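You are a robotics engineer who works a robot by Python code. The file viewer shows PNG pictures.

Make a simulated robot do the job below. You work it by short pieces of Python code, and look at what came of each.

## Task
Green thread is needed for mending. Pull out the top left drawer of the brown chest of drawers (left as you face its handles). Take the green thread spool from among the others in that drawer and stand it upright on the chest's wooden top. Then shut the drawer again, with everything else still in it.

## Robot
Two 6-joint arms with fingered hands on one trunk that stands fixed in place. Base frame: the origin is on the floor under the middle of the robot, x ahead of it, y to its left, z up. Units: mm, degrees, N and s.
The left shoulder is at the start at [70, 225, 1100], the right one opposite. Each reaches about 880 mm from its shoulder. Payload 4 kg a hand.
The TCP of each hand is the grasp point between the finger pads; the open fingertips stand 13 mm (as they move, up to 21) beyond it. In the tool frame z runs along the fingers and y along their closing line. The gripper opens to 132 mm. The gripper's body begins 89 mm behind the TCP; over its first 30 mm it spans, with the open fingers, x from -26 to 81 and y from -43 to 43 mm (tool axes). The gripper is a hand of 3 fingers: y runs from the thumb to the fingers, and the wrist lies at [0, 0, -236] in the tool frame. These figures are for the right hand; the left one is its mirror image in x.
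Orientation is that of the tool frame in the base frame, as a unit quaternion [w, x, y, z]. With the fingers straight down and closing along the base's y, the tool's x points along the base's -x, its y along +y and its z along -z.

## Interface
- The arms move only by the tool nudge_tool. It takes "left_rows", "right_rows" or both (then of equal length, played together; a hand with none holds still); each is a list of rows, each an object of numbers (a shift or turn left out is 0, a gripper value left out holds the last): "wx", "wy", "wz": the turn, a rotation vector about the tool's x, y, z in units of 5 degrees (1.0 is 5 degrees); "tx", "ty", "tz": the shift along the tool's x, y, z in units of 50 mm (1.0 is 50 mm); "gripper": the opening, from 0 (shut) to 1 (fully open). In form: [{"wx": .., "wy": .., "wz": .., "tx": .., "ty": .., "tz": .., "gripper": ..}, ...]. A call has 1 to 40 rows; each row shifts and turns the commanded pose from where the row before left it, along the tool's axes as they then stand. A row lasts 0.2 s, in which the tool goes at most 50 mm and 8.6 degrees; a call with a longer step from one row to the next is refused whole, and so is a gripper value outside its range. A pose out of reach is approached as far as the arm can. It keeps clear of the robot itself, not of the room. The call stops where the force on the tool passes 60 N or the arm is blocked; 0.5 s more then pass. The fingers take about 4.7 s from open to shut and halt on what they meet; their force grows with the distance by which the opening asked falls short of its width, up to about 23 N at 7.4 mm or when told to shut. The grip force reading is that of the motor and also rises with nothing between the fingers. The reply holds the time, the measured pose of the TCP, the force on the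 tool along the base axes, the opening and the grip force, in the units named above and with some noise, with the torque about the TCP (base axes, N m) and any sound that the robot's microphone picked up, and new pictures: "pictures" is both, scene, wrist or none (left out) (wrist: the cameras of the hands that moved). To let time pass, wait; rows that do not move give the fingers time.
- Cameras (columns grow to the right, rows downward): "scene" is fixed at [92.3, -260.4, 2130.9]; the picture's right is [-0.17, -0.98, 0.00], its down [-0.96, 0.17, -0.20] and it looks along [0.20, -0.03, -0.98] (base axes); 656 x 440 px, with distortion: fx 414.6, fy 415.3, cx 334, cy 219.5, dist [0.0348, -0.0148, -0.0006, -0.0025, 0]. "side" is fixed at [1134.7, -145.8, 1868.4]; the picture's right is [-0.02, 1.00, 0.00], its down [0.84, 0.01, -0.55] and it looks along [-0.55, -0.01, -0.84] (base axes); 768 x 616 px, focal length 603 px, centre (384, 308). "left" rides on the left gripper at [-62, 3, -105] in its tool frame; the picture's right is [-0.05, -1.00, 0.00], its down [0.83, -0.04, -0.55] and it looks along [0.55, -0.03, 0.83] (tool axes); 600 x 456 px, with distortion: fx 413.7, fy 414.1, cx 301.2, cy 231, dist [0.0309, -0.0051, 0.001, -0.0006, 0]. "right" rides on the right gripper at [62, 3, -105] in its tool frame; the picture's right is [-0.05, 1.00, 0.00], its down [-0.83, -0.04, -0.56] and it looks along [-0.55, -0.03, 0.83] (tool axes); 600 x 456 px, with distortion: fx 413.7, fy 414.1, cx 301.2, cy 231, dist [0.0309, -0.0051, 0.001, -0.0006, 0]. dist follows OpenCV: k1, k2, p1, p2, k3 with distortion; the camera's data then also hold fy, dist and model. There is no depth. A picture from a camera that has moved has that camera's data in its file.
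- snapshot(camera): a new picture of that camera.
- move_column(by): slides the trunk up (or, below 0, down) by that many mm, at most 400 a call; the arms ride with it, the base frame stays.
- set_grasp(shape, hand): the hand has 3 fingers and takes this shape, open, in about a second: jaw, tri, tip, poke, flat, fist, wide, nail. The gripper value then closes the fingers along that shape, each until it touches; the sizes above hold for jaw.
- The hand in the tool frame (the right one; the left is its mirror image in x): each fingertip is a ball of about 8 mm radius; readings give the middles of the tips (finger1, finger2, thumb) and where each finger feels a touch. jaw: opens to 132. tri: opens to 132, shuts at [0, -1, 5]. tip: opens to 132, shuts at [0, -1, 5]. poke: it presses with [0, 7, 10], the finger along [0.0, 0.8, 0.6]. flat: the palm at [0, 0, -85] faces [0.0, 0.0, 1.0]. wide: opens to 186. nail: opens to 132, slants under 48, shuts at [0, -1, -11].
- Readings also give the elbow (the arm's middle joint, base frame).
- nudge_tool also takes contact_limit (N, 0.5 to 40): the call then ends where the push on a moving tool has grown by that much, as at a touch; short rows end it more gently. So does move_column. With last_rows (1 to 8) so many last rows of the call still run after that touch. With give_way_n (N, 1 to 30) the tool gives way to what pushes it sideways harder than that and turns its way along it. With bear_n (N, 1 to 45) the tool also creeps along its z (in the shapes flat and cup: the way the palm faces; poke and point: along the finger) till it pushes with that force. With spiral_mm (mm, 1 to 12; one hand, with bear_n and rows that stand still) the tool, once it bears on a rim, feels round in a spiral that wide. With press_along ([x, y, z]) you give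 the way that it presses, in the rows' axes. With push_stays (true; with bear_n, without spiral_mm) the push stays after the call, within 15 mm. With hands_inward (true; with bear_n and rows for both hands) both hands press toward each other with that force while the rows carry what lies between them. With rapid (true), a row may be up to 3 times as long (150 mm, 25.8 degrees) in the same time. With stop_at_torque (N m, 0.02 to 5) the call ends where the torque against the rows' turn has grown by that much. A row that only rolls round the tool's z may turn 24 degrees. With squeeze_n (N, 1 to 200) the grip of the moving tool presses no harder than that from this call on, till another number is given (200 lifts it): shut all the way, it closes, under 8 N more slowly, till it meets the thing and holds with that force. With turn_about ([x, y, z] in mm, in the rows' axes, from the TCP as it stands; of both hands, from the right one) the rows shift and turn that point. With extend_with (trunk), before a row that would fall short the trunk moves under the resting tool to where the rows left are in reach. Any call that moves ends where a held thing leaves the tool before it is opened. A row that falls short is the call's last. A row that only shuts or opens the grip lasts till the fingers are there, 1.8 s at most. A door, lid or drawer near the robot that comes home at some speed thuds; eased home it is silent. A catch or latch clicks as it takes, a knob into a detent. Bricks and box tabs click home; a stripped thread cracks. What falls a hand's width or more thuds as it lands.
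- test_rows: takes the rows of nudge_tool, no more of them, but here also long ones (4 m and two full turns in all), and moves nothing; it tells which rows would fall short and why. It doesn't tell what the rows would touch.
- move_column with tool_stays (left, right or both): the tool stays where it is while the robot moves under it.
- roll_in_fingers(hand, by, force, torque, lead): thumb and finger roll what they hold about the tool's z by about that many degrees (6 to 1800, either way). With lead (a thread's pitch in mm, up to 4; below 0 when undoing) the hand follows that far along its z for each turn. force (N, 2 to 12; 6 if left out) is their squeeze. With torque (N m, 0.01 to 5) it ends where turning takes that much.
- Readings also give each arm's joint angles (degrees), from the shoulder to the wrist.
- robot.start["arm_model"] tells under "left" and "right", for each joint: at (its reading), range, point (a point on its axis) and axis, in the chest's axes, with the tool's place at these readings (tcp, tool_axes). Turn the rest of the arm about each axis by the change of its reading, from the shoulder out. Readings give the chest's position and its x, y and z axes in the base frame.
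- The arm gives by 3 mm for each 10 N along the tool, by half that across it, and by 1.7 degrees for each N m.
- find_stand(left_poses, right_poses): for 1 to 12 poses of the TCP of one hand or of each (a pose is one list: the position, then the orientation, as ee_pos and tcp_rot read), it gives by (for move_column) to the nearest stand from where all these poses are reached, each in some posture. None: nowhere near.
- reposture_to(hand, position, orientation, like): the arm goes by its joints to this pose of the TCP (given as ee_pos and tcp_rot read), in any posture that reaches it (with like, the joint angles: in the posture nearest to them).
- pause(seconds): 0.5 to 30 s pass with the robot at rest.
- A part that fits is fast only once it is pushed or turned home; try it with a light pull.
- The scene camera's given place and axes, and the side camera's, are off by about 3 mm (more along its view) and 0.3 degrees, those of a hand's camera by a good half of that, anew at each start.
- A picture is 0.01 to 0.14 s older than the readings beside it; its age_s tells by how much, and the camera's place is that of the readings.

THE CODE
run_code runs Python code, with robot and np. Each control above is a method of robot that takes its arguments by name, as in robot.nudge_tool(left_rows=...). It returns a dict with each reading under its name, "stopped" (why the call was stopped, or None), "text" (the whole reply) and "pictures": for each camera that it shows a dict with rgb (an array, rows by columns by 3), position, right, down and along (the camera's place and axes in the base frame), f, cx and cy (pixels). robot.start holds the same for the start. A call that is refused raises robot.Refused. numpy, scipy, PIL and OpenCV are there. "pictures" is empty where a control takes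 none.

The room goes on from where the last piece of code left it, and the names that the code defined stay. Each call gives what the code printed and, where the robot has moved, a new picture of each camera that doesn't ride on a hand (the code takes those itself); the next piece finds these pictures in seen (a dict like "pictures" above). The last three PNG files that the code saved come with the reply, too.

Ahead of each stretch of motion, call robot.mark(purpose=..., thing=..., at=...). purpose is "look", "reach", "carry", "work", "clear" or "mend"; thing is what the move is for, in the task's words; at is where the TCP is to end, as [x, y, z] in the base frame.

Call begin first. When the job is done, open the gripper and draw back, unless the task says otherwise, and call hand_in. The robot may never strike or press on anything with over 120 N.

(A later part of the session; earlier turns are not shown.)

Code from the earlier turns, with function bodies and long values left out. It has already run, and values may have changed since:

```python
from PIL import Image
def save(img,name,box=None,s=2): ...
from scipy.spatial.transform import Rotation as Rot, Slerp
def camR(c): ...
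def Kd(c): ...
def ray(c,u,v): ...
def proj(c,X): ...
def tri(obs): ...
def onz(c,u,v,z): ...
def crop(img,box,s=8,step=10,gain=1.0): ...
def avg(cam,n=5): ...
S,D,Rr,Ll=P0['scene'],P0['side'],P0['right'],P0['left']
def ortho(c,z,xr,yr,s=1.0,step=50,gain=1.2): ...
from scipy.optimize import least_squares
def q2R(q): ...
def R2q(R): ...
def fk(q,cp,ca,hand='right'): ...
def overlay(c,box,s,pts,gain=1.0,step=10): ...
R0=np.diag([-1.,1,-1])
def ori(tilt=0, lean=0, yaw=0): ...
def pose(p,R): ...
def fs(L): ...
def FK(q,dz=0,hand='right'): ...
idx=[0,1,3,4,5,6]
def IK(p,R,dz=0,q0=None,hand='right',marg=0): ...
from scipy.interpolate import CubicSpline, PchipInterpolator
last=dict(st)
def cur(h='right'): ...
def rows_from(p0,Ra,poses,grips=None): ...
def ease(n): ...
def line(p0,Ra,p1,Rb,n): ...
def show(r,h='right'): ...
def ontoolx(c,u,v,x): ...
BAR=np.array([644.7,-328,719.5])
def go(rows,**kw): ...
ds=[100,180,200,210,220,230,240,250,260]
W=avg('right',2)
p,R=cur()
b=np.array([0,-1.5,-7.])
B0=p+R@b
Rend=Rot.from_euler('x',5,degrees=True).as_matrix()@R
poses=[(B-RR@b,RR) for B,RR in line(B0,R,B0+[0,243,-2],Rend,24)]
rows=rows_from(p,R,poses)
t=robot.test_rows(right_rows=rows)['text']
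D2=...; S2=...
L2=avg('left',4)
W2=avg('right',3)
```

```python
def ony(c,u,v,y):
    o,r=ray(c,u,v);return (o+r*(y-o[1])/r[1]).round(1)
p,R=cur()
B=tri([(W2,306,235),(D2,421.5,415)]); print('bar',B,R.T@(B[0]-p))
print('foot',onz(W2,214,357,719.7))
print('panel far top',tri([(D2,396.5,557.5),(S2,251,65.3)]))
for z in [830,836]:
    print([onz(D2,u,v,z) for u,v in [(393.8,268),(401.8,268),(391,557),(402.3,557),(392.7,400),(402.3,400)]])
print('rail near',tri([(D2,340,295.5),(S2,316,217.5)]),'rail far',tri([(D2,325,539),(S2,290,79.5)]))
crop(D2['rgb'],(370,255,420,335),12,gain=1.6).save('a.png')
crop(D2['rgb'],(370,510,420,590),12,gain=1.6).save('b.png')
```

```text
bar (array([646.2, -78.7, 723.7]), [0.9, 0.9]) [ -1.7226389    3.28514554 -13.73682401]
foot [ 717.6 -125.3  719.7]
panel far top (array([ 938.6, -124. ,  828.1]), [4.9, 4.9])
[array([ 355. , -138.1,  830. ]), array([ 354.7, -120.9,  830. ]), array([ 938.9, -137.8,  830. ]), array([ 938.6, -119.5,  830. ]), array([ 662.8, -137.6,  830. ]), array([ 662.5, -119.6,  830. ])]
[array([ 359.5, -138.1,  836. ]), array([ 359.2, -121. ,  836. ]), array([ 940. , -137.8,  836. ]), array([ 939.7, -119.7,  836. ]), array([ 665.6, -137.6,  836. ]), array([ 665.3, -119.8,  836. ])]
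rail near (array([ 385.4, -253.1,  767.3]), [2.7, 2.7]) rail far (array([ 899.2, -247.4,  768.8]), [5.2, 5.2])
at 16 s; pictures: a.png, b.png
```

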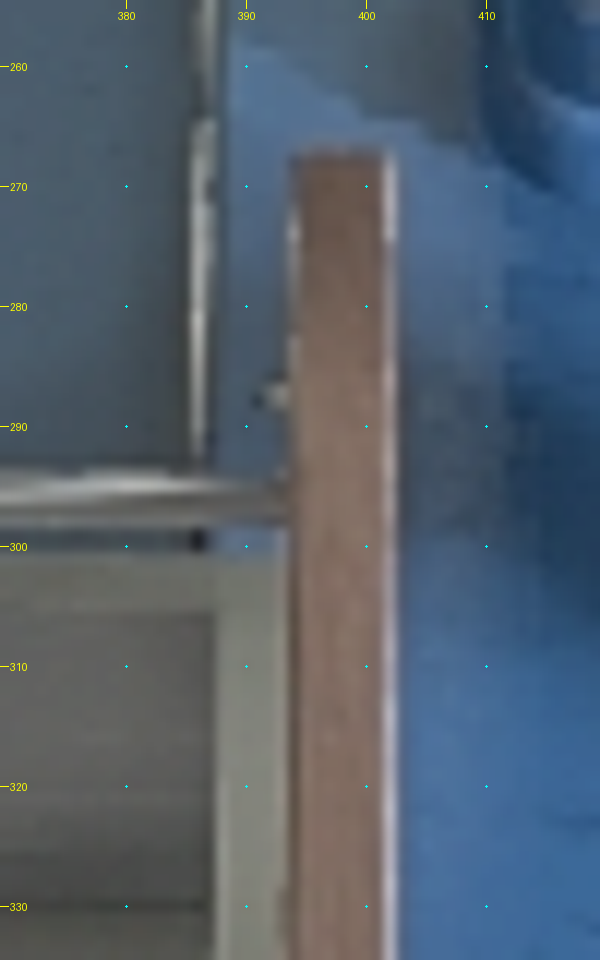

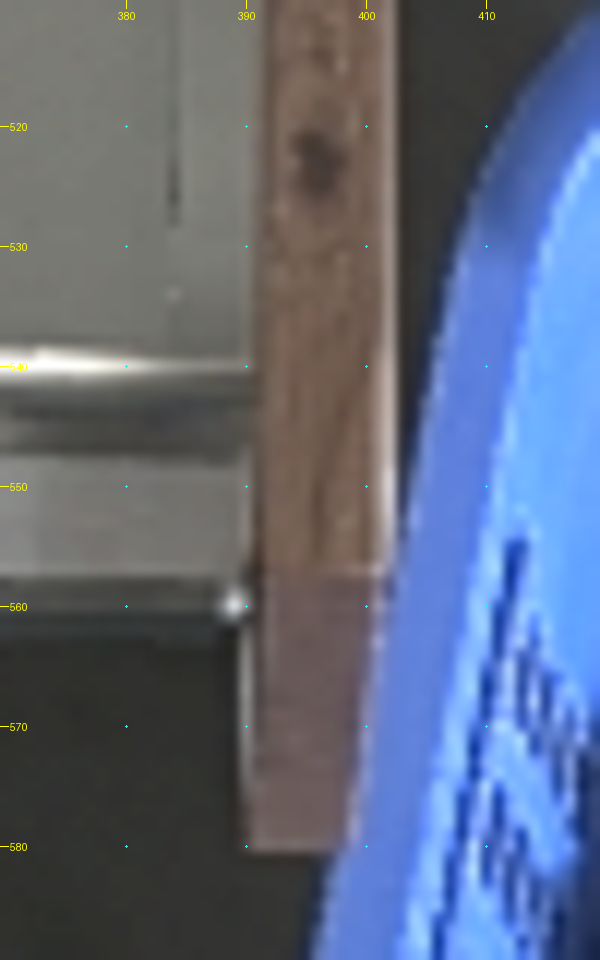

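```python
def handpts(o):
    S_=[]
    def chain(P_):
        for (a,ra),(b,rb) in zip(P_[:-1],P_[1:]):
            for s in np.linspace(0,1,5): S_.append((*(np.array(a)*(1-s)+np.array(b)*s),ra*(1-s)+rb*s))
    kn=np.interp(o,[0,28,60,132],[42,50.5,58,66])
    chain([((0,-(o/2+8.7),4),8),((0,-(17.5+o*.46),-17),9.5),((0,-kn,-46),12),((0,-30,-92),12)])
    for x in (-12,12): chain([((x,o/2+8,5),8),((x,26.5+o*.42,-16),9),((x,kn,-46),10.5),((x,32,-92),11)])
    for z in (-110,-125):
        for y in (-20,0,20): S_.append((0,y,z,28))
    for z in (-160,-190): S_.append((0,0,z,36))
    S_.append((0,0,-236,48))
    for x in (40,65): S_.append((x,3,-110,19))
    return np.array(S_)
def sdbox(X,lo,hi):
    lo,hi=np.array(lo,float),np.array(hi,float);q=np.abs(X-(lo+hi)/2)-(hi-lo)/2
    return np.linalg.norm(np.maximum(q,0),axis=1)+np.minimum(q.max(1),0)
def clear(p,R,o,boxes):
    H=handpts(o);X=H[:,:3]@R.T+p
    return {k:round(float((sdbox(X,b[0],b[1])-H[:,3]-(b[2] if len(b)>2 else 0)).min()),1) for k,b in boxes.items()}
def spline(ts,ps,Rs):
    ts=np.array(ts,float); Rb=Rs[0]
    V=np.array([np.r_[p_,Rot.from_matrix(R_@Rb.T).as_rotvec()] for p_,R_ in zip(ps,Rs)])
    f=PchipInterpolator(np.r_[ts[0]-1,ts,ts[-1]+1],np.vstack([V[0],V,V[-1]]))
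    return [(v[:3],Rot.from_rotvec(v[3:]).as_matrix()@Rb) for v in f(np.arange(1,int(ts[-1])+1))]
def opsim(o0,grips):
    out=[];o=o0
    for g in [o0/132]+list(grips[:-1]):
        o=o+np.clip(g*132-o,-5.6,5.6);out.append(o)
    return out
p,R=cur(); F=-122
boxes={'panel':([352,F-18,597],[940,F,830]),'bar':([600,F+42,720],[690,F+42,720],5)}
poses=spline([0,3,6,9,12,15,18,21],
  [p,[645,-85,712.5],[650,-79,716],[654,-71,742],[654,-58,792],[652,-62,843],[648,-100,862],[646,-130,856]],
  [R,ori(22.6,-1.5),ori(22.6,-3.5),ori(20,-5),ori(12,-4),ori(3,-2),ori(-5,0),ori(-10,0)])
grips=[27/132]*9+[36/132]*12
for (pp,RR),o in zip(poses,opsim(0,grips)): print(pp.round(0),round(o),clear(pp,RR,o,boxes))
rows=rows_from(p,R,poses,grips)
print(robot.test_rows(right_rows=rows)['text'])
for tl in [-8,-12,-16]:
    ex=[(np.array([646,y,812.]),ori(tl)) for y in [-130,0,20,40,60,80]]
    print(tl,robot.test_rows(right_rows=rows_from(p,R,poses+ex))['text'])
```

```text
[644. -87. 712.] 0 {'panel': 2.2, 'bar': -0.1}
[645. -86. 712.] 6 {'panel': 1.4, 'bar': 2.2}
[645. -85. 712.] 11 {'panel': 0.8, 'bar': 5.0}
[646. -84. 713.] 17 {'panel': 0.7, 'bar': 7.1}
[648. -81. 714.] 22 {'panel': 1.3, 'bar': 8.0}
[650. -79. 716.] 27 {'panel': 2.3, 'bar': 8.0}
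[652. -77. 721.] 27 {'panel': 4.2, 'bar': 6.6}
[653. -74. 731.] 27 {'panel': 5.8, 'bar': 9.0}
[654. -71. 742.] 27 {'panel': 7.5, 'bar': 15.6}
[654. -66. 756.] 27 {'panel': 10.2, 'bar': 27.3}
[654. -61. 774.] 33 {'panel': 11.5, 'bar': 44.0}
[654. -58. 792.] 36 {'panel': 15.7, 'bar': 60.8}
[654. -59. 811.] 36 {'panel': 20.9, 'bar': 78.1}
[653. -60. 829.] 36 {'panel': 25.0, 'bar': 95.4}
[652. -62. 843.] 36 {'panel': 26.7, 'bar': 107.7}
[651. -70. 852.] 36 {'panel': 22.7, 'bar': 116.2}
[649. -86. 859.] 36 {'panel': 17.8, 'bar': 123.8}
[ 648. -100.  862.] 36 {'panel': 17.7, 'bar': 126.4}
[ 647. -113.  860.] 36 {'panel': 15.1, 'bar': 125.9}
[ 646. -125.  858.] 36 {'panel': 14.0, 'bar': 125.0}
[ 646. -130.  856.] 36 {'panel': 15.4, 'bar': 124.6}
right hand would fall short: row 5, 6, 11, 12, 13, 14, 15 (row 5: joint 2 at its end (1 is at the shoulder); short by 4.0 mm and 1.0 degrees; another posture of the arm reaches the last pose; with extend_with the robot looks for a place from which the rows are in reach)
right fingertips at the last pose, as now bent (base frame): [[633.0, -129.0, 855.0], [657.0, -128.0, 856.0], [645.0, -134.0, 856.0]]
-8 right hand would fall short: row 5, 6, 7, 8, 9, 10, 11, 23, 24, 25, 26, 27 (row 5: the arm is stretched; short by 7.0 mm and 1.0 degrees; no clear posture reaches the last pose from here; with extend_with the robot looks for a place from which the rows are in reach)
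right fingertips at the last pose, as now bent (base frame): [[632.0, 82.0, 813.0], [656.0, 82.0, 813.0], [644.0, 77.0, 814.0]]
-12 right hand would fall short: row 5, 6, 7, 8, 9, 10, 11, 24, 25, 26, 27 (row 5: the arm is stretched; short by 7.0 mm and 1.0 degrees; the last pose is in reach with the trunk moved by 100.0 mm; with extend_with the robot looks for a place from which the rows are in reach)
right fingertips at the last pose, as now bent (base frame): [[632.0, 82.0, 813.0], [656.0, 82.0, 814.0], [644.0, 77.0, 813.0]]
-16 right hand would fall short: row 5, 6, 7, 8, 9, 10, 11, 25, 26, 27 (row 5: the arm is stretched; short by 7.0 mm and 1.0 degrees; the last pose is in reach with the trunk moved by 50.0 mm; with extend_with the robot looks for a place from which the rows are in reach)
right fingertips at the last pose, as now bent (base frame): [[632.0, 82.0, 813.0], [656.0, 82.0, 814.0], [644.0, 77.0, 813.0]]
at 16 s; pictures: scene, side
```

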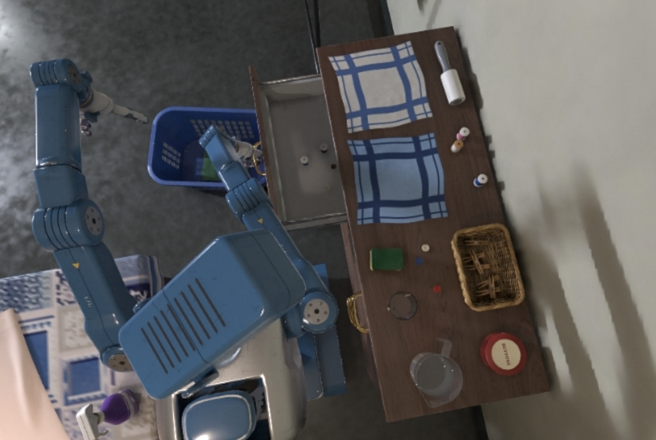

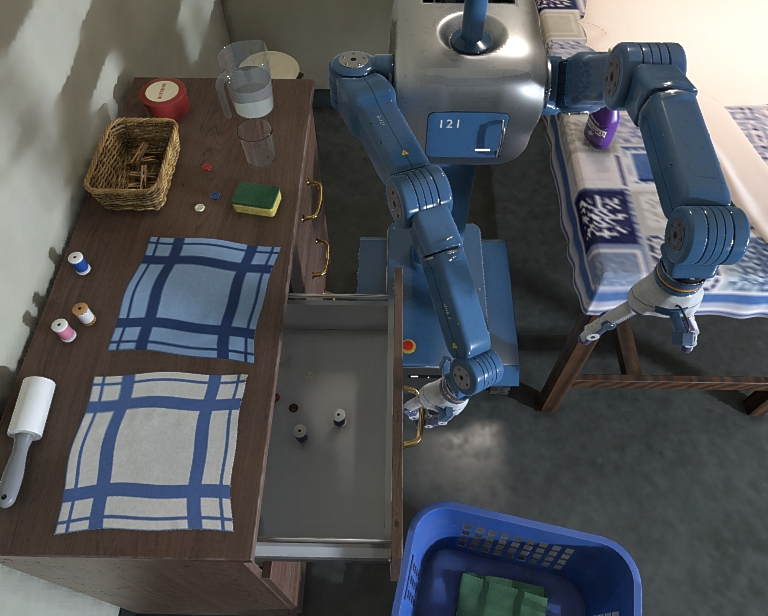

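```python
def IKfree(p,R,dz=0,q0=None):
    q0=np.array(last['right_joint angles'] if q0 is None else q0,float)
    def f(x):
        q=np.zeros(7);q[idx]=x;pp,RR,_=FK(q,dz)
        return np.r_[pp-p,200*Rot.from_matrix(RR@R.T).as_rotvec()]
    s=least_squares(f,q0[idx],max_nfev=40);q=np.zeros(7);q[idx]=s.x
    return q.round(1),round(float(np.linalg.norm(s.fun)),1)
p,R=cur()
print(IKfree(p,R),FK(last['right_joint angles'])[0])
poses=spline([0,3,6,9,12,15,18,21],
  [p,[645,-86,712.5],[648,-82,716],[654,-77,742],[666,-66,792],[676,-70,843],[680,-102,862],[680,-130,856]],
  [R,ori(22.4,-1.6),ori(21.5,-2),ori(19,-2),ori(11,-1.5),ori(2,-1),ori(-7,0),ori(-14,0)])
grips=[26/132]*9+[38/132]*12
for (pp,RR),o in zip(poses,opsim(0,grips)): print(pp.round(0),round(o),clear(pp,RR,o,boxes),(pp-236*RR[:,2]).round(0),*IKfree(pp,RR))
rows=rows_from(p,R,poses,grips)
print(robot.test_rows(right_rows=rows)['text'])
for tl in [-14,-20]:
  for y in [0,30,60,90]: print(tl,y,*IKfree(np.array([680,y,812.]),ori(tl)))
```

```text
(array([ 95.1, -22.9,   0. ,  39.1, -20.8, -65.8, -56.6]), 0.0) [644.76134144 -85.8286112  713.13946698]
[644. -87. 712.] 0 {'panel': 2.0, 'bar': -0.1} [648.   4. 930.] [ 94.8 -22.8   0.   38.5 -20.8 -66.3 -56.8] 0.0
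[645. -86. 712.] 6 {'panel': 0.7, 'bar': 1.9} [650.   4. 930.] [ 94.2 -22.7   0.   37.3 -20.7 -67.2 -57.2] 0.0
[645. -86. 712.] 11 {'panel': -0.5, 'bar': 4.3} [652.   4. 931.] [ 93.7 -22.5   0.   36.2 -20.5 -68.  -57.5] 0.0
[646. -85. 713.] 17 {'panel': -1.3, 'bar': 6.4} [653.   4. 931.] [ 93.3 -22.5   0.   35.2 -20.4 -68.6 -57.8] 0.0
[647. -84. 714.] 22 {'panel': -1.7, 'bar': 8.3} [655.   4. 933.] [ 92.9 -22.4   0.   34.2 -20.1 -69.2 -58.2] 0.0
[648. -82. 716.] 26 {'panel': -1.6, 'bar': 9.5} [656.   4. 935.] [ 92.8 -22.3   0.   33.5 -19.6 -69.6 -58.6] 0.0
[650. -81. 721.] 26 {'panel': -0.7, 'bar': 7.4} [658.   4. 941.] [ 93.6 -22.3   0.   33.9 -18.8 -69.6 -59.1] 0.0
[652. -79. 731.] 26 {'panel': -0.0, 'bar': 5.9} [660.   2. 952.] [ 95.3 -22.2   0.   35.1 -17.3 -69.4 -60. ] 0.0
[654. -77. 742.] 26 {'panel': 0.8, 'bar': 10.4} [662.  -0. 965.] [ 97.2 -22.1   0.   36.3 -15.5 -69.2 -61. ] 0.0
[657. -73. 756.] 26 {'panel': 2.6, 'bar': 22.6} [665.  -4. 982.] [ 99.7 -21.9   0.   37.9 -12.7 -68.7 -62.7] 0.0
[662. -68. 774.] 32 {'panel': 3.1, 'bar': 41.6} [ 669.  -11. 1003.] [102.8 -21.4   0.   39.9  -8.9 -67.9 -65.2] 0.0
[666. -66. 792.] 37 {'panel': 7.2, 'bar': 60.1} [ 672.  -21. 1024.] [105.8 -20.6   0.   42.   -5.1 -67.1 -67.9] 0.0
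[670. -67. 811.] 38 {'panel': 12.2, 'bar': 77.7} [ 675.  -33. 1044.] [108.8 -19.5   0.   44.   -1.5 -66.6 -70.8] 0.0
[673. -68. 829.] 38 {'panel': 16.2, 'bar': 95.9} [ 678.  -47. 1064.] [111.5 -18.3   0.   45.7   2.  -66.4 -73.7] 0.0
[676. -70. 843.] 38 {'panel': 18.2, 'bar': 108.3} [ 680.  -62. 1079.] [113.6 -16.9   0.   47.4   5.2 -65.8 -76.6] 0.0
[678. -77. 852.] 38 {'panel': 16.6, 'bar': 116.9} [ 681.  -82. 1088.] [115.6 -15.1   0.   50.1   8.2 -64.3 -79.9] 0.0
[679. -90. 859.] 38 {'panel': 15.6, 'bar': 124.2} [ 680. -107. 1094.] [117.5 -12.6   0.   53.   10.9 -62.7 -83.6] 0.0
[ 680. -102.  862.] 38 {'panel': 16.7, 'bar': 127.4} [ 680. -131. 1096.] [118.6 -10.2   0.   55.2  13.2 -61.4 -87.2] 0.0
[ 680. -114.  860.] 38 {'panel': 13.7, 'bar': 127.3} [ 680. -155. 1093.] [118.9  -7.7   0.   56.7  15.5 -60.5 -90.8] 0.0
[ 680. -125.  858.] 38 {'panel': 12.7, 'bar': 126.7} [ 680. -177. 1088.] [118.7  -5.2   0.   57.7  17.6 -60.  -94.2] 0.0
[ 680. -130.  856.] 38 {'panel': 14.2, 'bar': 126.5} [ 680. -187. 1085.] [118.6  -4.1   0.   58.   18.5 -59.8 -95.7] 0.0
right hand would fall short: row 5 (row 5: the arm is stretched; short by 4.0 mm and 0.0 degrees; another posture of the arm reaches the last pose; with extend_with the robot looks for a place from which the rows are in reach)
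right fingertips at the last pose, as now bent (base frame): [[667.0, -128.0, 856.0], [691.0, -128.0, 857.0], [679.0, -133.0, 856.0]]
-14 0 [108.9 -17.2   0.   45.4  21.7 -59.4 -84.2] 0.0
-14 30 [106.2 -19.7   0.   39.6  20.9 -61.6 -80.3] 0.0
-14 60 [102.1 -21.9   0.   31.1  18.9 -65.  -75.7] 0.0
-14 90 [ 91.3 -23.7   0.   10.7  13.4 -74.  -69.4] 0.8
-20 0 [109.5 -15.    0.   48.4  28.8 -57.7 -90.8] 0.0
-20 30 [107.5 -17.7   0.   43.9  28.3 -58.9 -87. ] 0.0
-20 60 [104.5 -20.1   0.   37.6  27.  -60.8 -82.6] 0.0
-20 90 [ 99.7 -22.2   0.   27.9  24.2 -64.3 -77.3] 0.0
at 16 s; pictures: scene, side
```

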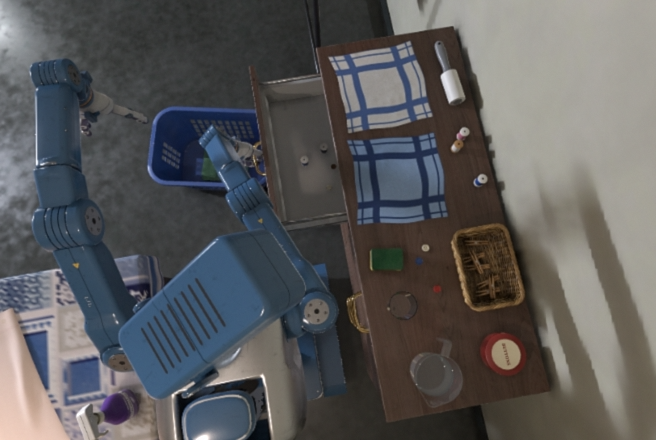

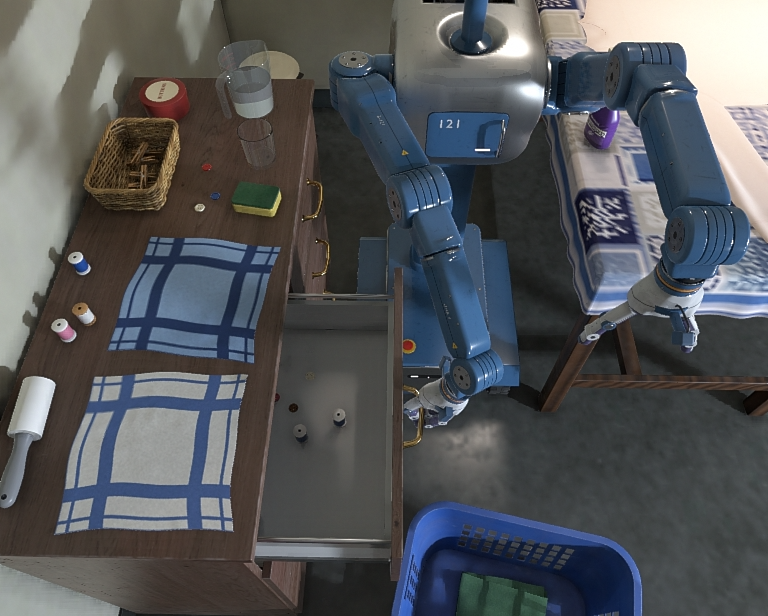

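```python
p,R=cur()
Re=ori(-22,0)
poses=spline([0,3,5,8,11,14,17,20,23],
  [p,[644.5,-85.5,712.8],[645,-83,717],[650,-76,742],[662,-65,792],[670,-70,843],[670,-100,866],[670,-127,862],[670,-129,846]],
  [R,ori(22.0,-.8),ori(21.3,-1),ori(19,-1.5),ori(11,-1.5),ori(2,-1),ori(-9,0),ori(-19,0),Re])
grips=[19/132]*9+[40/132]*14
for (pp,RR),o in zip(poses,opsim(0,grips)): print(pp.round(0),round(o),clear(pp,RR,o,boxes),*IKfree(pp,RR))
rows=rows_from(p,R,poses,grips)
t=robot.test_rows(right_rows=rows)['text'];print(t)
if t.startswith('every'):
    robot.mark(purpose='reach',thing='top edge of the top left drawer front',at=[670,-129,815])
    r=go(rows)
    W3=avg('right',3); D3=avg('side',3)
    pts=[(np.array([[x,y,829] for x in (670,750,938) for y in (-138,-120)]),'red')]
    overlay(W3,(0,0,600,456),2,pts,step=50,gain=1.3).save('a.png')
    overlay(D3,(300,320,460,480),6,pts,step=20,gain=1.3).save('b.png')
```

```text
[644. -87. 712.] 0 {'panel': 2.0, 'bar': -0.1} [ 95.1 -22.9   0.   39.1 -20.7 -65.8 -56.7] 0.0
[644. -86. 713.] 6 {'panel': 0.8, 'bar': 2.0} [ 95.2 -22.8   0.   39.2 -20.5 -65.7 -56.9] 0.0
[644. -86. 713.] 11 {'panel': -0.4, 'bar': 4.4} [ 95.3 -22.8   0.   39.2 -20.1 -65.6 -57.1] 0.0
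[645. -84. 714.] 17 {'panel': -1.2, 'bar': 5.7} [ 95.5 -22.8   0.   39.3 -19.7 -65.6 -57.3] 0.0
[645. -83. 717.] 19 {'panel': -0.8, 'bar': 5.0} [ 95.9 -22.8   0.   39.4 -19.1 -65.7 -57.7] 0.0
[646. -81. 722.] 19 {'panel': 0.5, 'bar': 2.9} [ 96.6 -22.8   0.   39.5 -18.1 -66.  -58.3] 0.0
[648. -79. 731.] 19 {'panel': 2.1, 'bar': 2.9} [ 97.7 -22.8   0.   39.6 -16.8 -66.6 -59.3] 0.0
[650. -76. 742.] 19 {'panel': 3.8, 'bar': 8.9} [ 99.2 -22.7   0.   40.2 -15.1 -66.8 -60.4] 0.0
[653. -72. 756.] 19 {'panel': 5.9, 'bar': 21.9} [101.4 -22.4   0.   41.2 -12.3 -66.7 -62.2] 0.0
[658. -67. 774.] 19 {'panel': 7.6, 'bar': 39.9} [104.1 -21.9   0.   42.5  -8.4 -66.4 -64.9] 0.0
[662. -65. 792.] 25 {'panel': 11.2, 'bar': 58.5} [107.  -21.    0.   44.2  -4.6 -66.  -67.8] 0.0
[665. -66. 810.] 30 {'panel': 15.5, 'bar': 76.6} [109.8 -19.9   0.   46.1  -1.1 -65.6 -70.7] 0.0
[669. -67. 829.] 36 {'panel': 17.5, 'bar': 95.1} [112.7 -18.7   0.   48.1   2.4 -65.2 -73.7] 0.0
[670. -70. 843.] 40 {'panel': 17.2, 'bar': 108.5} [115.2 -17.3   0.   50.6   5.9 -64.2 -76.9] 0.0
[670. -77. 854.] 40 {'panel': 17.1, 'bar': 118.4} [117.9 -15.4   0.   54.1   9.6 -62.4 -80.7] 0.0
[670. -89. 862.] 40 {'panel': 18.2, 'bar': 127.7} [120.2 -12.7   0.   57.7  13.1 -60.6 -85.2] 0.0
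[ 670. -100.  866.] 40 {'panel': 19.6, 'bar': 132.6} [121.3  -9.9   0.   60.1  16.2 -59.4 -89.6] 0.0
[ 670. -111.  865.] 40 {'panel': 17.2, 'bar': 133.8} [121.5  -7.    0.   61.5  19.1 -58.7 -93.9] 0.0
[ 670. -122.  864.] 40 {'panel': 15.4, 'bar': 134.7} [121.2  -4.1   0.   62.3  21.9 -58.6 -98. ] 0.0
[ 670. -127.  862.] 40 {'panel': 14.8, 'bar': 134.6} [ 120.8   -2.4    0.    62.6   23.8  -58.7 -100.7] 0.0
[ 670. -128.  857.] 40 {'panel': 10.9, 'bar': 130.4} [ 120.1   -1.6    0.    62.6   25.1  -58.4 -102.3] 0.0
[ 670. -129.  850.] 40 {'panel': 7.0, 'bar': 123.9} [ 119.1   -1.     0.    62.5   26.2  -58.1 -103.6] 0.0
[ 670. -129.  846.] 40 {'panel': 6.2, 'bar': 120.5} [ 118.7   -0.8    0.    62.4   26.7  -57.9 -104.2] 0.0
every row is in reach
right fingertips at the last pose, as now bent (base frame): [[657.0, -127.0, 846.0], [681.0, -127.0, 846.0], [669.0, -132.0, 845.0]]
time_s: 21.0
right_ee_pos: [669.4, -128.8, 849.8]
right_tcp_rot: [0.002, -0.005, 0.981, 0.194]
right_ft_force: [0.2, 0.2, -0.6]
right_wrist_torque: [0.02, 0.02, 0.01]
right_opening: 39.9
right_grasp_force: 0.0
right_shape: jaw
right_fingertips: [[13.0, 28.8, 4.7], [-11.7, 28.2, 6.3], [-0.1, -29.1, 3.9]]
right_joint angles: [119.1, -0.7, 0.0, 62.6, 26.9, -58.0, -104.9]
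right_elbow: [365.3, -218.1, 1232.6]
right joints allow a turn about the tool's z of: [270.0, -70.0]
trunk travel left (down, up): [-633.0, 207.0]
chest position: [21.9, 0.0, 1100.2]
at 21 s; pictures: scene, side, a.png, b.png
```

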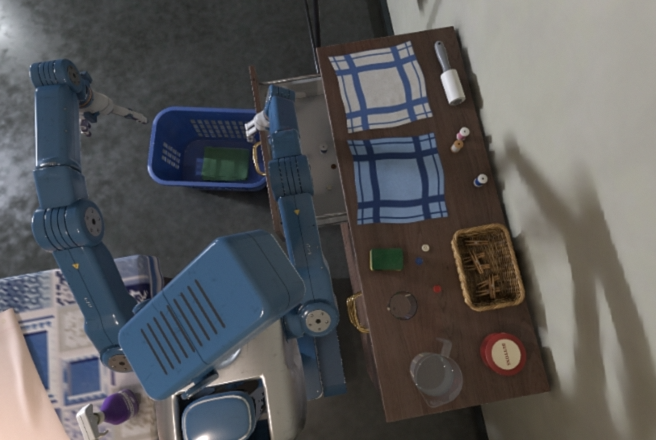

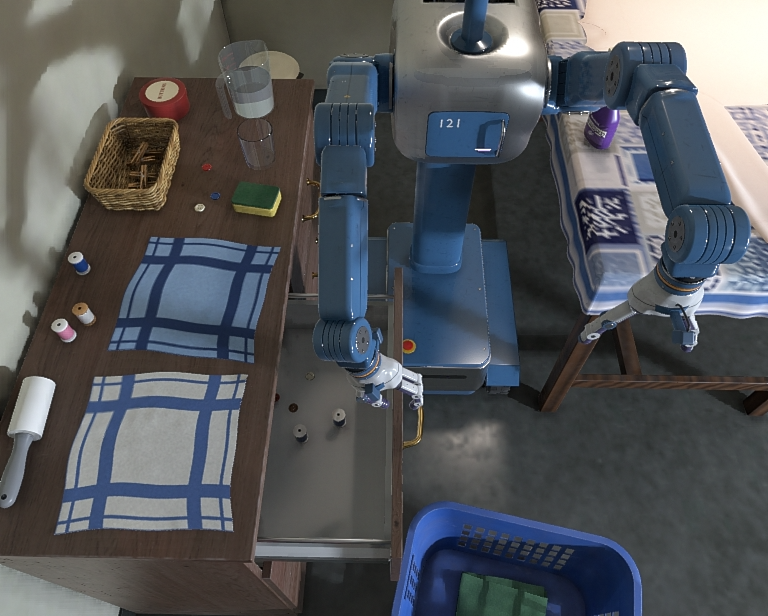

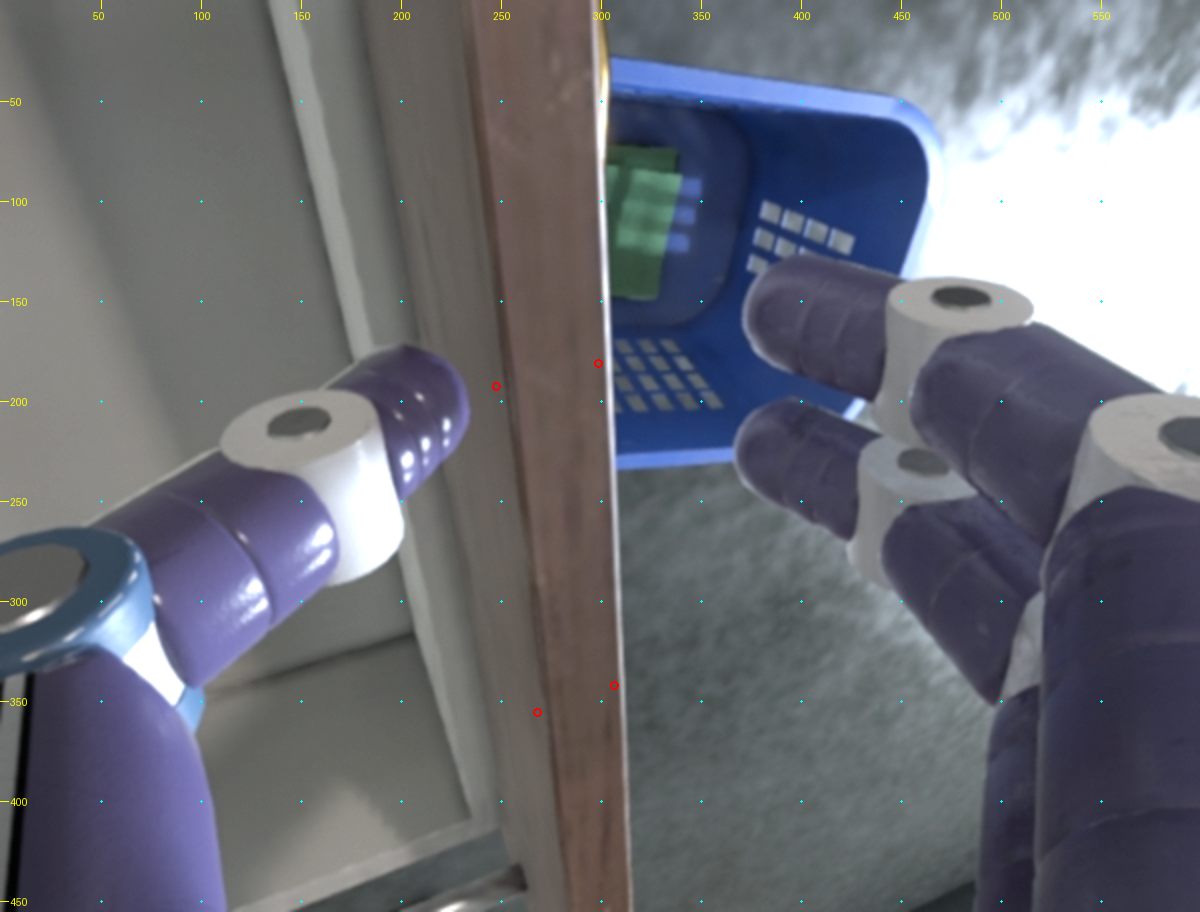

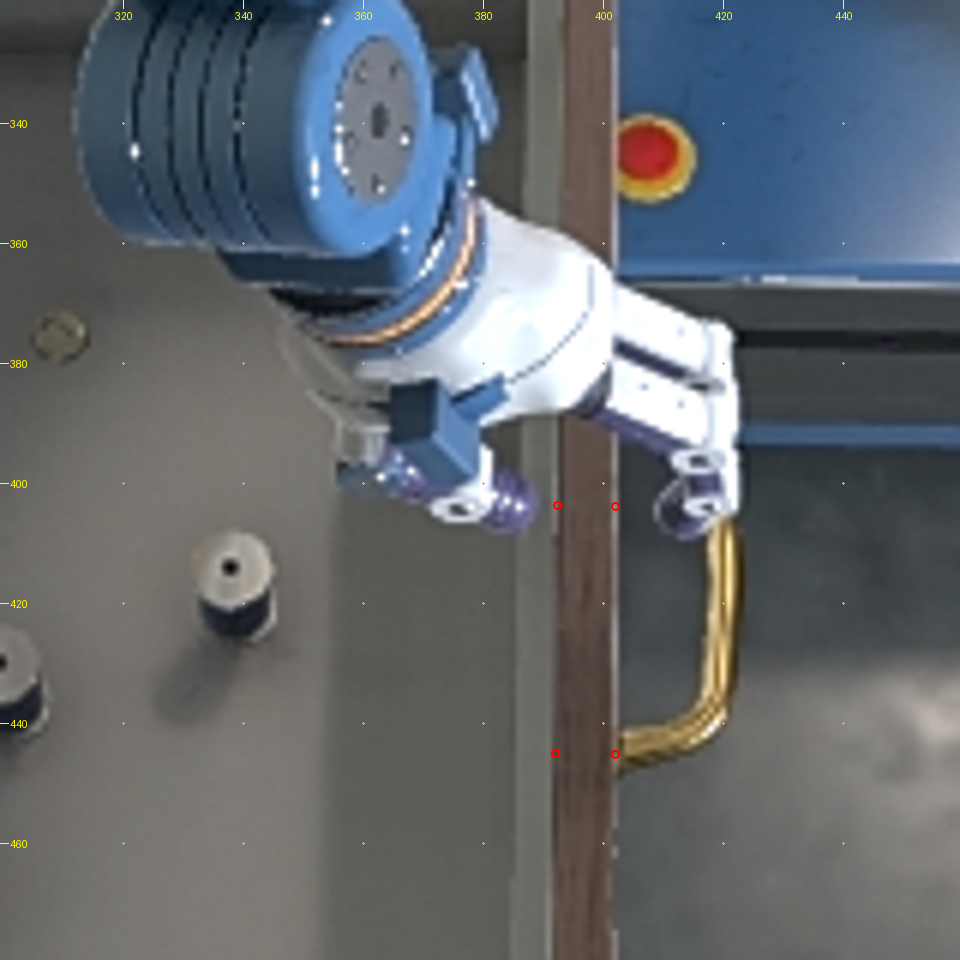

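```python
p,R=cur()
way=[[0,1,-8],[0,2,-16],[0,3,-24],[0,5,-30],[0,8,-33],[0,11,-34],[0,15,-34]]+[[0,y,-34] for y in np.arange(20.5,192,5.5)]
poses=[(p+np.array(w),R) for w in way]
rows=rows_from(p,R,poses); print(len(rows))
t=robot.test_rows(right_rows=rows)['text'];print(t)
if t.startswith('every'):
    robot.mark(purpose='work',thing='top left drawer',at=poses[-1][0].tolist())
    r=go(rows,contact_limit=14)
    D4=avg('side',5); S4=avg('scene',5)
    crop(D4['rgb'],(250,280,510,570),4,step=20,gain=1.5).save('a.png')
    crop(S4['rgb'],(195,55,365,250),5,step=20,gain=1.6).save('b.png')
```

```text
39
every row is in reach
right fingertips at the last pose, as now bent (base frame): [[656.0, 91.0, 821.0], [680.0, 92.0, 821.0], [669.0, 38.0, 801.0]]
time_s: 28.7
right_ee_pos: [669.5, 6.1, 814.3]
right_tcp_rot: [0.003, -0.003, 0.981, 0.192]
right_ft_force: [0.7, -9.4, -0.8]
right_wrist_torque: [-0.14, 0.0, -0.03]
right_opening: 40.7
right_grasp_force: 0.1
right_shape: jaw
right_fingertips: [[13.0, 28.8, 4.7], [-11.7, 28.2, 6.3], [-0.1, -31.4, 3.9]]
right_touch: [-, -, [0.4, -25.2, 6.5]]
right_joint angles: [112.3, -15.6, 0.0, 53.9, 33.3, -55.2, -94.6]
right_elbow: [370.1, -139.3, 1190.0]
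right joints allow a turn about the tool's z of: [260.0, -80.0]
trunk travel left (down, up): [-633.0, 207.0]
chest position: [21.3, -1.7, 1099.4]
stopped in row 32 (right hand): the force on the tool changed by as much as was asked; the commanded pose now lies on the row's line, as far along as the tool got
at 29 s; pictures: scene, side, a.png, b.png
```

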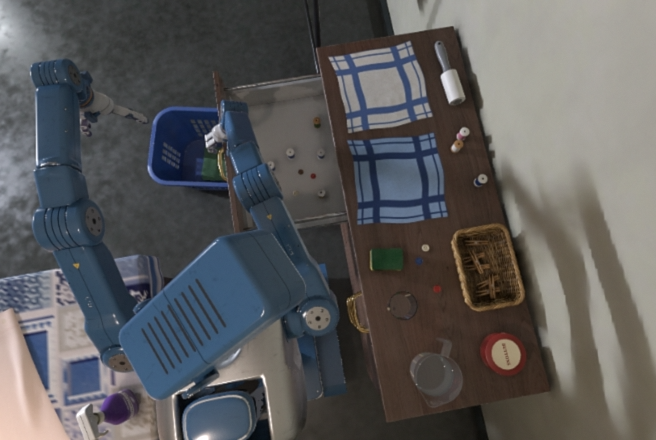

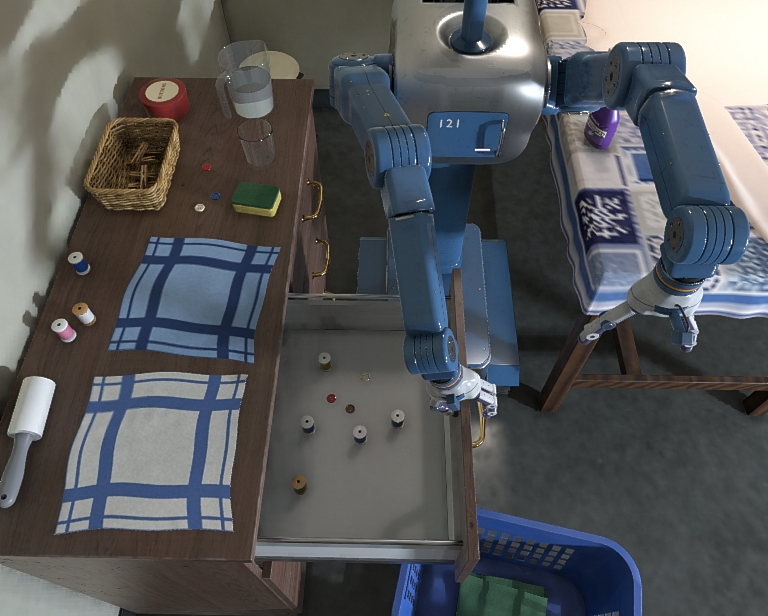

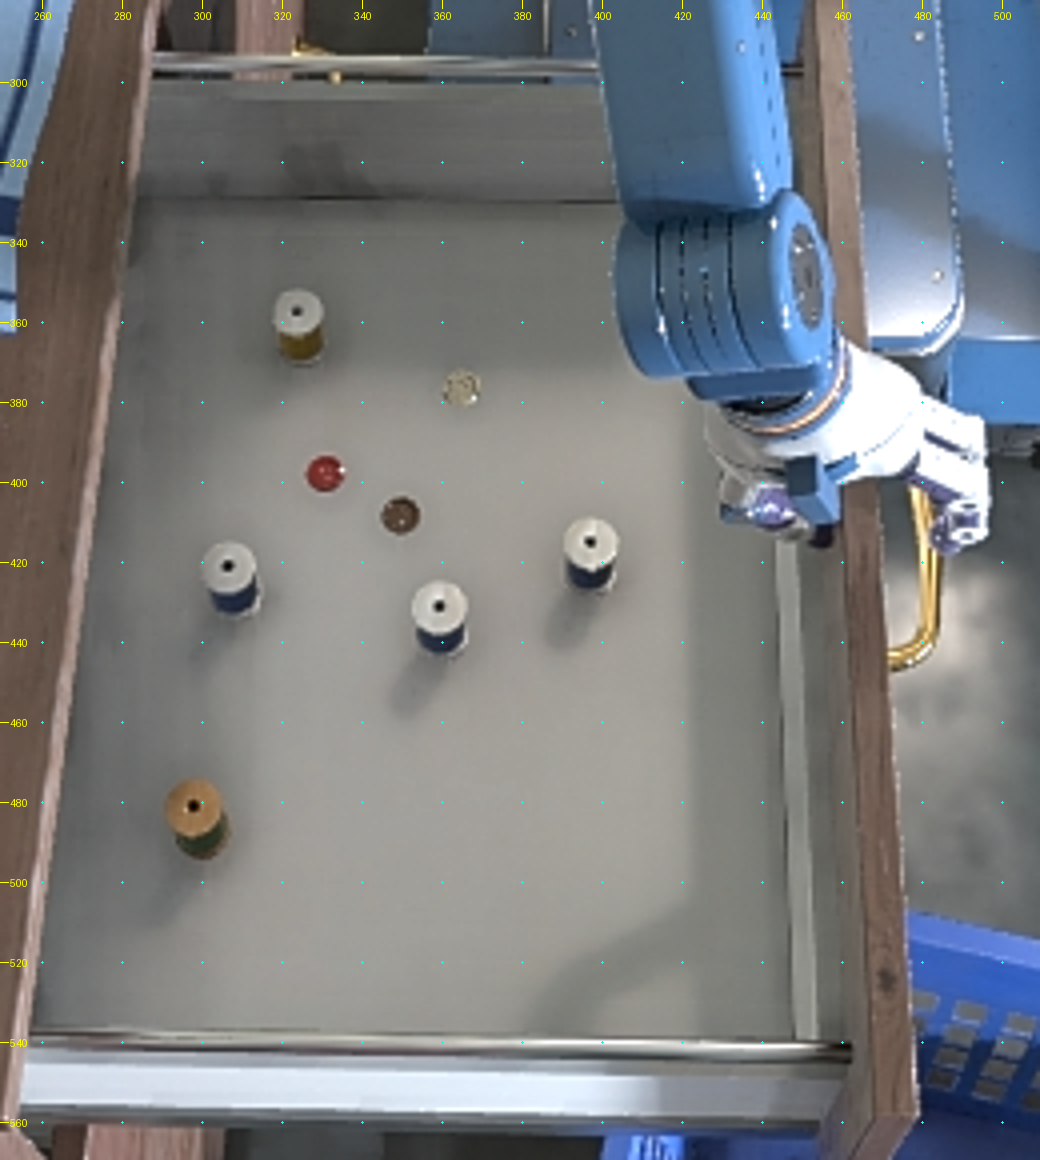

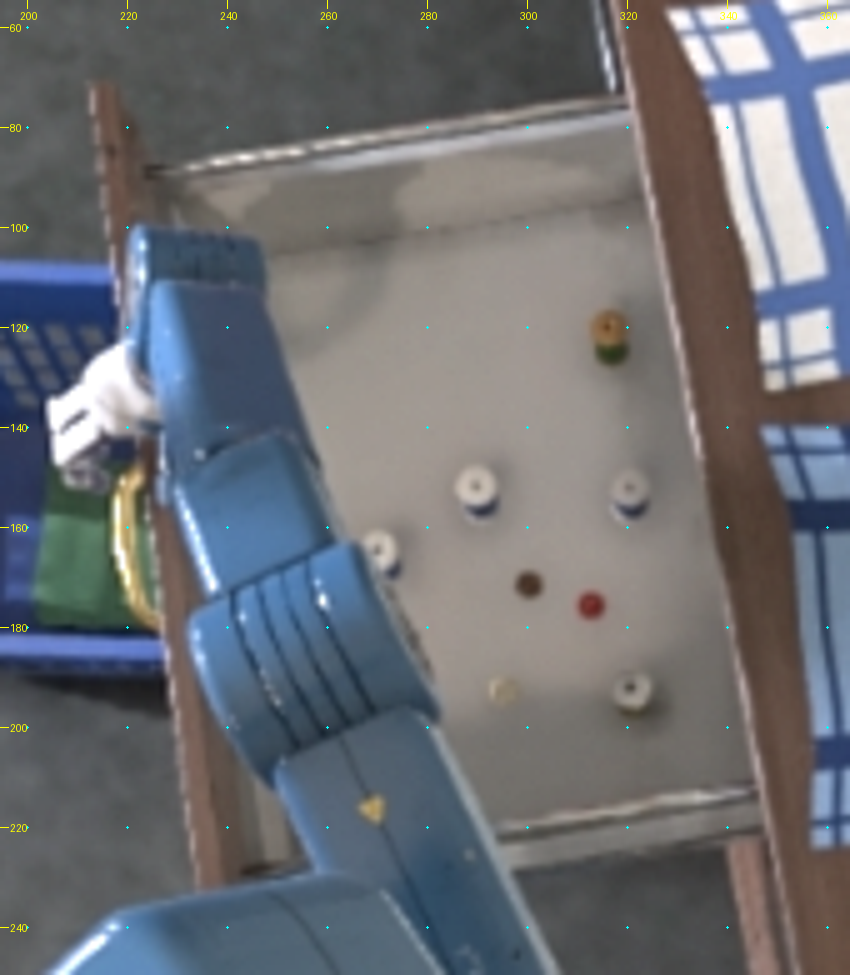

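```python
Image.fromarray(np.hstack([np.array(crop(D4['rgb'],(280,465,320,505),14,gain=2.2)),np.array(crop(D4['rgb'],(305,342,345,382),14,gain=2.2))])).save('a.png')
print('green?',D4['rgb'][488:491,297:303].mean((0,1)),'mustard?',D4['rgb'][364:368,321:328].mean((0,1)),'floor',D4['rgb'][470:475,320:330].mean((0,1)))
gs=tri([(D4,297.8,480.8),(S4,316.2,120)]);print(gs,onz(D4,297.8,480.8,gs[0][2]))
print(tri([(D4,306.3,420.8),(S4,320.3,152.2)]),tri([(D4,323.6,357.2),(S4,320.5,192.2)]),tri([(D4,359.3,430.8),(S4,289.5,151.7)]),tri([(D4,330.7,397.7),(S4,312.6,175.6)]))
print([onz(D4,u,v,829) for u,v in [(467,557.5),(479,557.5),(461,440),(471.5,440)]])
for nm,(a,b) in {'blue':((75.2,256.7),(482.3,178.3)),'pink':((58.7,324.3),(464,131)),'white':((79.5,308),(458.3,144.3))}.items():
    print(nm,tri([(D,*a),(S,*b)]))
```

```text
green? [47.61111111 44.38888889 31.16666667] mustard? [52.03571429 42.67857143 21.        ] floor [107.42 105.9  102.5 ]
(array([ 771.6, -317.3,  681.4]), [5.3, 5.3]) [ 772.2 -322.6  681.4]
(array([ 644.5, -311.5,  680. ]), [5.6, 5.6]) (array([ 493.6, -286.3,  681.1]), [5.2, 5.2]) (array([ 665.1, -199.8,  681.1]), [5.3, 5.3]) (array([ 573.1, -268.4,  640.8]), [5.1, 5.1])
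[array([937.4, -14.7, 829. ]), array([937. ,   4.8, 829. ]), array([738.5, -13.9, 829. ]), array([738.1,   5. , 829. ])]
blue (array([ 390.4, -781.1,  900.1]), [3.4, 3.4])
pink (array([ 551.6, -762.4,  901.4]), [4.5, 4.5])
white (array([ 512.6, -735.8,  898.2]), [4.6, 4.6])
at 29 s; pictures: a.png
```

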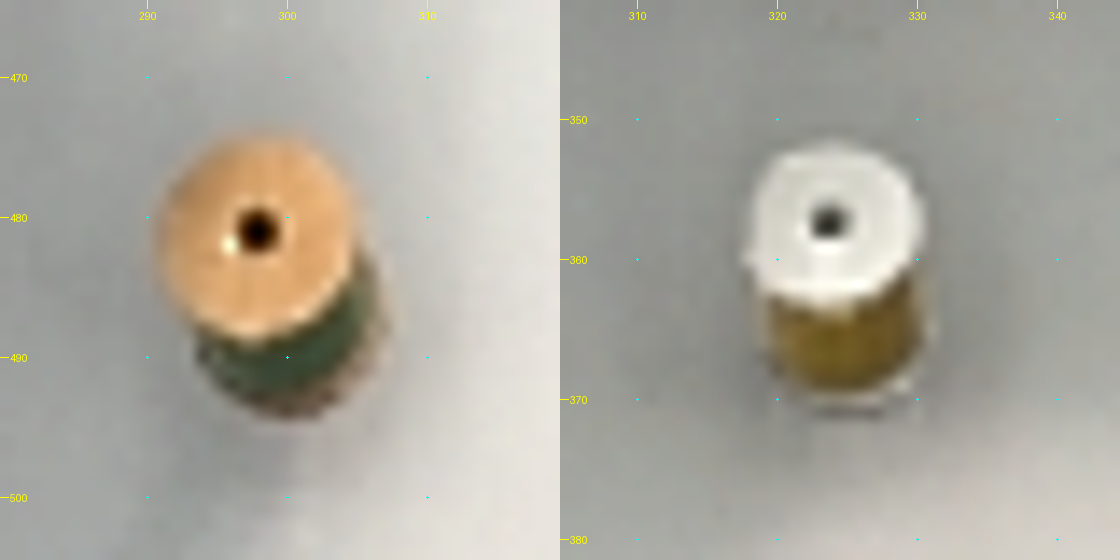

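```python
def oa(th,ph): return Rot.from_euler('z',-ph,degrees=True).as_matrix()@Rot.from_euler('y',-th,degrees=True).as_matrix()@R0
F=5
boxes={'panel':([352,F-19,597],[940,F,830]),'top':([-250,-840,832],[952,-357,859]),'floor':([390,-420,600],[900,F,638]),
 'n1':([644,-316,640],[644,-316,670],15),'n2':([665,-205,640],[665,-205,670],15),'g':([772,-322,640],[772,-322,672],15)}
SP=np.array([772,-322,662.])
for th in [34,36,38,40]:
    Rg=oa(th,24); G=SP-4.5*Rg[:,2]
    print(th,*IKfree(G,Rg),clear(G,Rg,50,boxes))
    for ph in [24,35,45]:
        Rp=oa(th,ph); print('   place',ph,*IKfree(np.array([613,-722,882.])-4.5*Rp[:,2],Rp,0,[110,40,0,50,0,-50,-90]))
```

```text
34 [  92.5    4.4    0.    49.4  130.8   14.5 -205.4] 0.0 {'panel': 207.2, 'top': 41.7, 'floor': 8.9, 'n1': 36.8, 'n2': 49.4, 'g': 10.7}
   place 24 [ 131.9   56.8    0.    55.1  -28.7  -32.  -103.5] 0.0
   place 35 [132.7  54.9   0.   58.6 -44.6 -30.3 -78.1] 0.0
   place 45 [131.3  52.1   0.   59.4 -54.3 -31.7 -58.1] 0.0
36 [  92.9    4.2    0.    51.5  116.7   13.  -191.2] 0.0 {'panel': 203.9, 'top': 44.5, 'floor': 8.5, 'n1': 33.9, 'n2': 46.3, 'g': 10.7}
   place 24 [ 134.1   58.4    0.    57.9  -32.6  -28.9 -101.4] 0.0
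   place 35 [134.5  56.2   0.   61.4 -50.6 -27.7 -73.6] 0.0
   place 45 [132.9  53.1   0.   62.2 -61.2 -29.6 -52.5] 0.0
38 [  93.2    4.     0.    53.4  100.8   12.5 -175.1] 0.0 {'panel': 200.7, 'top': 47.2, 'floor': 8.2, 'n1': 31.2, 'n2': 43.4, 'g': 10.7}
   place 24 [136.   59.9   0.   60.4 -36.7 -26.  -99.1] 0.0
   place 35 [136.2  57.6   0.   64.  -57.4 -25.3 -68.4] 0.0
   place 45 [134.3  54.1   0.   64.8 -68.7 -27.9 -46.3] 0.0
40 [  93.2    3.7    0.    55.    85.4   13.  -159.6] 0.0 {'panel': 197.7, 'top': 49.9, 'floor': 7.9, 'n1': 28.6, 'n2': 40.6, 'g': 10.7}
   place 24 [137.9  61.5   0.   62.8 -41.3 -23.3 -96.2] 0.0
   place 35 [137.8  58.9   0.   66.4 -64.9 -23.3 -62.5] 0.0
   place 45 [135.5  55.1   0.   67.2 -76.6 -26.5 -39.5] 0.0
at 29 s; pictures: none, as the robot has not moved
```

```python
for dz in [0,-60,-100]:
  for th,ph in [(26,24),(28,22),(30,22),(32,20)]:
    Rg=oa(th,ph); G=SP-4.5*Rg[:,2]
    q0=[95,4,0,45,-20,-25,-60]
    print(dz,th,*IKfree(G,Rg,dz,q0),IKfree(G-70*Rg[:,2],Rg,dz,q0)[0],clear(G,Rg,50,boxes)['top'])
    Rp=oa(th,42); print('      place',*IKfree(np.array([613,-722,882.])-4.5*Rp[:,2],Rp,dz,[110,40,0,50,0,-50,-90]),IKfree(np.array([613,-722,940.])-4.5*Rp[:,2],Rp,dz,[110,40,0,50,0,-50,-90])[0])
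```

```text
0 26 [ 88.8   5.3   0.   37.1 -17.6 -27.  -57.1] 0.0 [106.2   4.9   0.   62.4 -28.5 -20.2 -46.1] 32.0
      place [122.7  48.6   0.   44.8 -29.5 -43.5 -80. ] 0.0 [128.9  48.    0.   43.2 -32.5 -50.3 -79.8]
0 28 [ 90.5   5.5   0.   41.7 -20.7 -22.  -56. ] 0.0 [107.2   5.1   0.   65.9 -35.5 -16.  -41.1] 30.8
      place [125.5  49.7   0.   49.1 -34.6 -39.9 -76.6] 0.0 [132.   49.1   0.   47.8 -37.5 -46.7 -76.5]
0 30 [ 91.5   5.3   0.   44.9 -27.1 -18.5 -49.6] 0.0 [107.8   4.8   0.   68.6 -47.6 -13.3 -28.7] 32.8
      place [127.9  50.8   0.   52.9 -39.9 -36.6 -72.8] 0.0 [134.7  50.3   0.   51.9 -42.6 -43.5 -73. ]
0 32 [ 92.5   5.5   0.   48.3 -33.2 -14.2 -45.4] 0.0 [108.4   5.2   0.   71.6 -64.6 -10.2 -13.7] 30.9
      place [130.   51.9   0.   56.3 -45.7 -33.7 -68.5] 0.0 [137.1  51.5   0.   55.6 -47.9 -40.7 -69.2]
-60 26 [ 99.8   5.6   0.   48.4 -19.7 -26.8 -56. ] 0.0 [114.5   5.1   0.   67.2 -26.3 -23.5 -49. ] 32.0
      place [128.6  47.7   0.   42.5 -32.  -50.7 -80.1] 0.0 [131.1  45.8   0.   36.6 -31.  -58.6 -82.2]
-60 28 [101.1   5.8   0.   52.  -22.7 -22.4 -54.9] 0.0 [115.6   5.4   0.   70.7 -31.5 -19.3 -45.8] 30.8
      place [131.7  48.9   0.   47.3 -37.  -47.1 -76.8] 0.0 [135.   47.    0.   42.4 -36.  -54.6 -79. ]
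-60 30 [101.9   5.7   0.   54.8 -28.8 -19.1 -48.8] 0.0 [116.3   5.1   0.   73.5 -40.4 -16.3 -36.6] 32.8
      place [134.5  50.    0.   51.4 -42.  -43.8 -73.3] 0.0 [138.3  48.1   0.   47.2 -40.8 -51.1 -75.8]
-60 32 [102.8   6.    0.   57.8 -34.5 -15.1 -45. ] 0.0 [117.    5.5   0.   76.5 -51.8 -12.7 -27.3] 30.9
      place [136.9  51.2   0.   55.1 -47.3 -41.  -69.5] 0.0 [141.1  49.3   0.   51.5 -45.7 -48.1 -72.4]
-100 26 [105.8   5.8   0.   52.8 -19.9 -28.3 -56.3] 0.0 [119.5   5.2   0.   68.9 -24.4 -26.5 -51.4] 32.0
      place [130.4  46.4   0.   38.6 -31.4 -56.1 -81.5] 0.0 [129.4  43.7   0.   27.8 -27.4 -65.8 -85.3]
-100 28 [107.    6.    0.   56.3 -22.6 -24.  -55.5] 0.0 [120.6   5.5   0.   72.6 -28.5 -22.2 -49.3] 30.8
      place [134.1  47.5   0.   44.  -36.3 -52.2 -78.3] 0.0 [134.7  44.9   0.   35.8 -33.  -60.7 -81.9]
-100 30 [107.8   5.9   0.   59.  -28.  -20.7 -50.1] 0.0 [121.4   5.2   0.   75.4 -35.5 -19.1 -42. ] 32.8
      place [137.2  48.7   0.   48.6 -41.2 -48.8 -75. ] 0.0 [138.7  46.    0.   41.8 -37.8 -56.7 -78.7]
-100 32 [108.7   6.2   0.   62.  -33.  -16.7 -47.1] 0.0 [122.2   5.7   0.   78.6 -43.8 -15.2 -35.8] 30.9
      place [139.9  49.9   0.   52.7 -46.2 -45.9 -71.5] 0.0 [142.   47.2   0.   46.7 -42.6 -53.2 -75.4]
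at 29 s; pictures: none, as the robot has not moved
```

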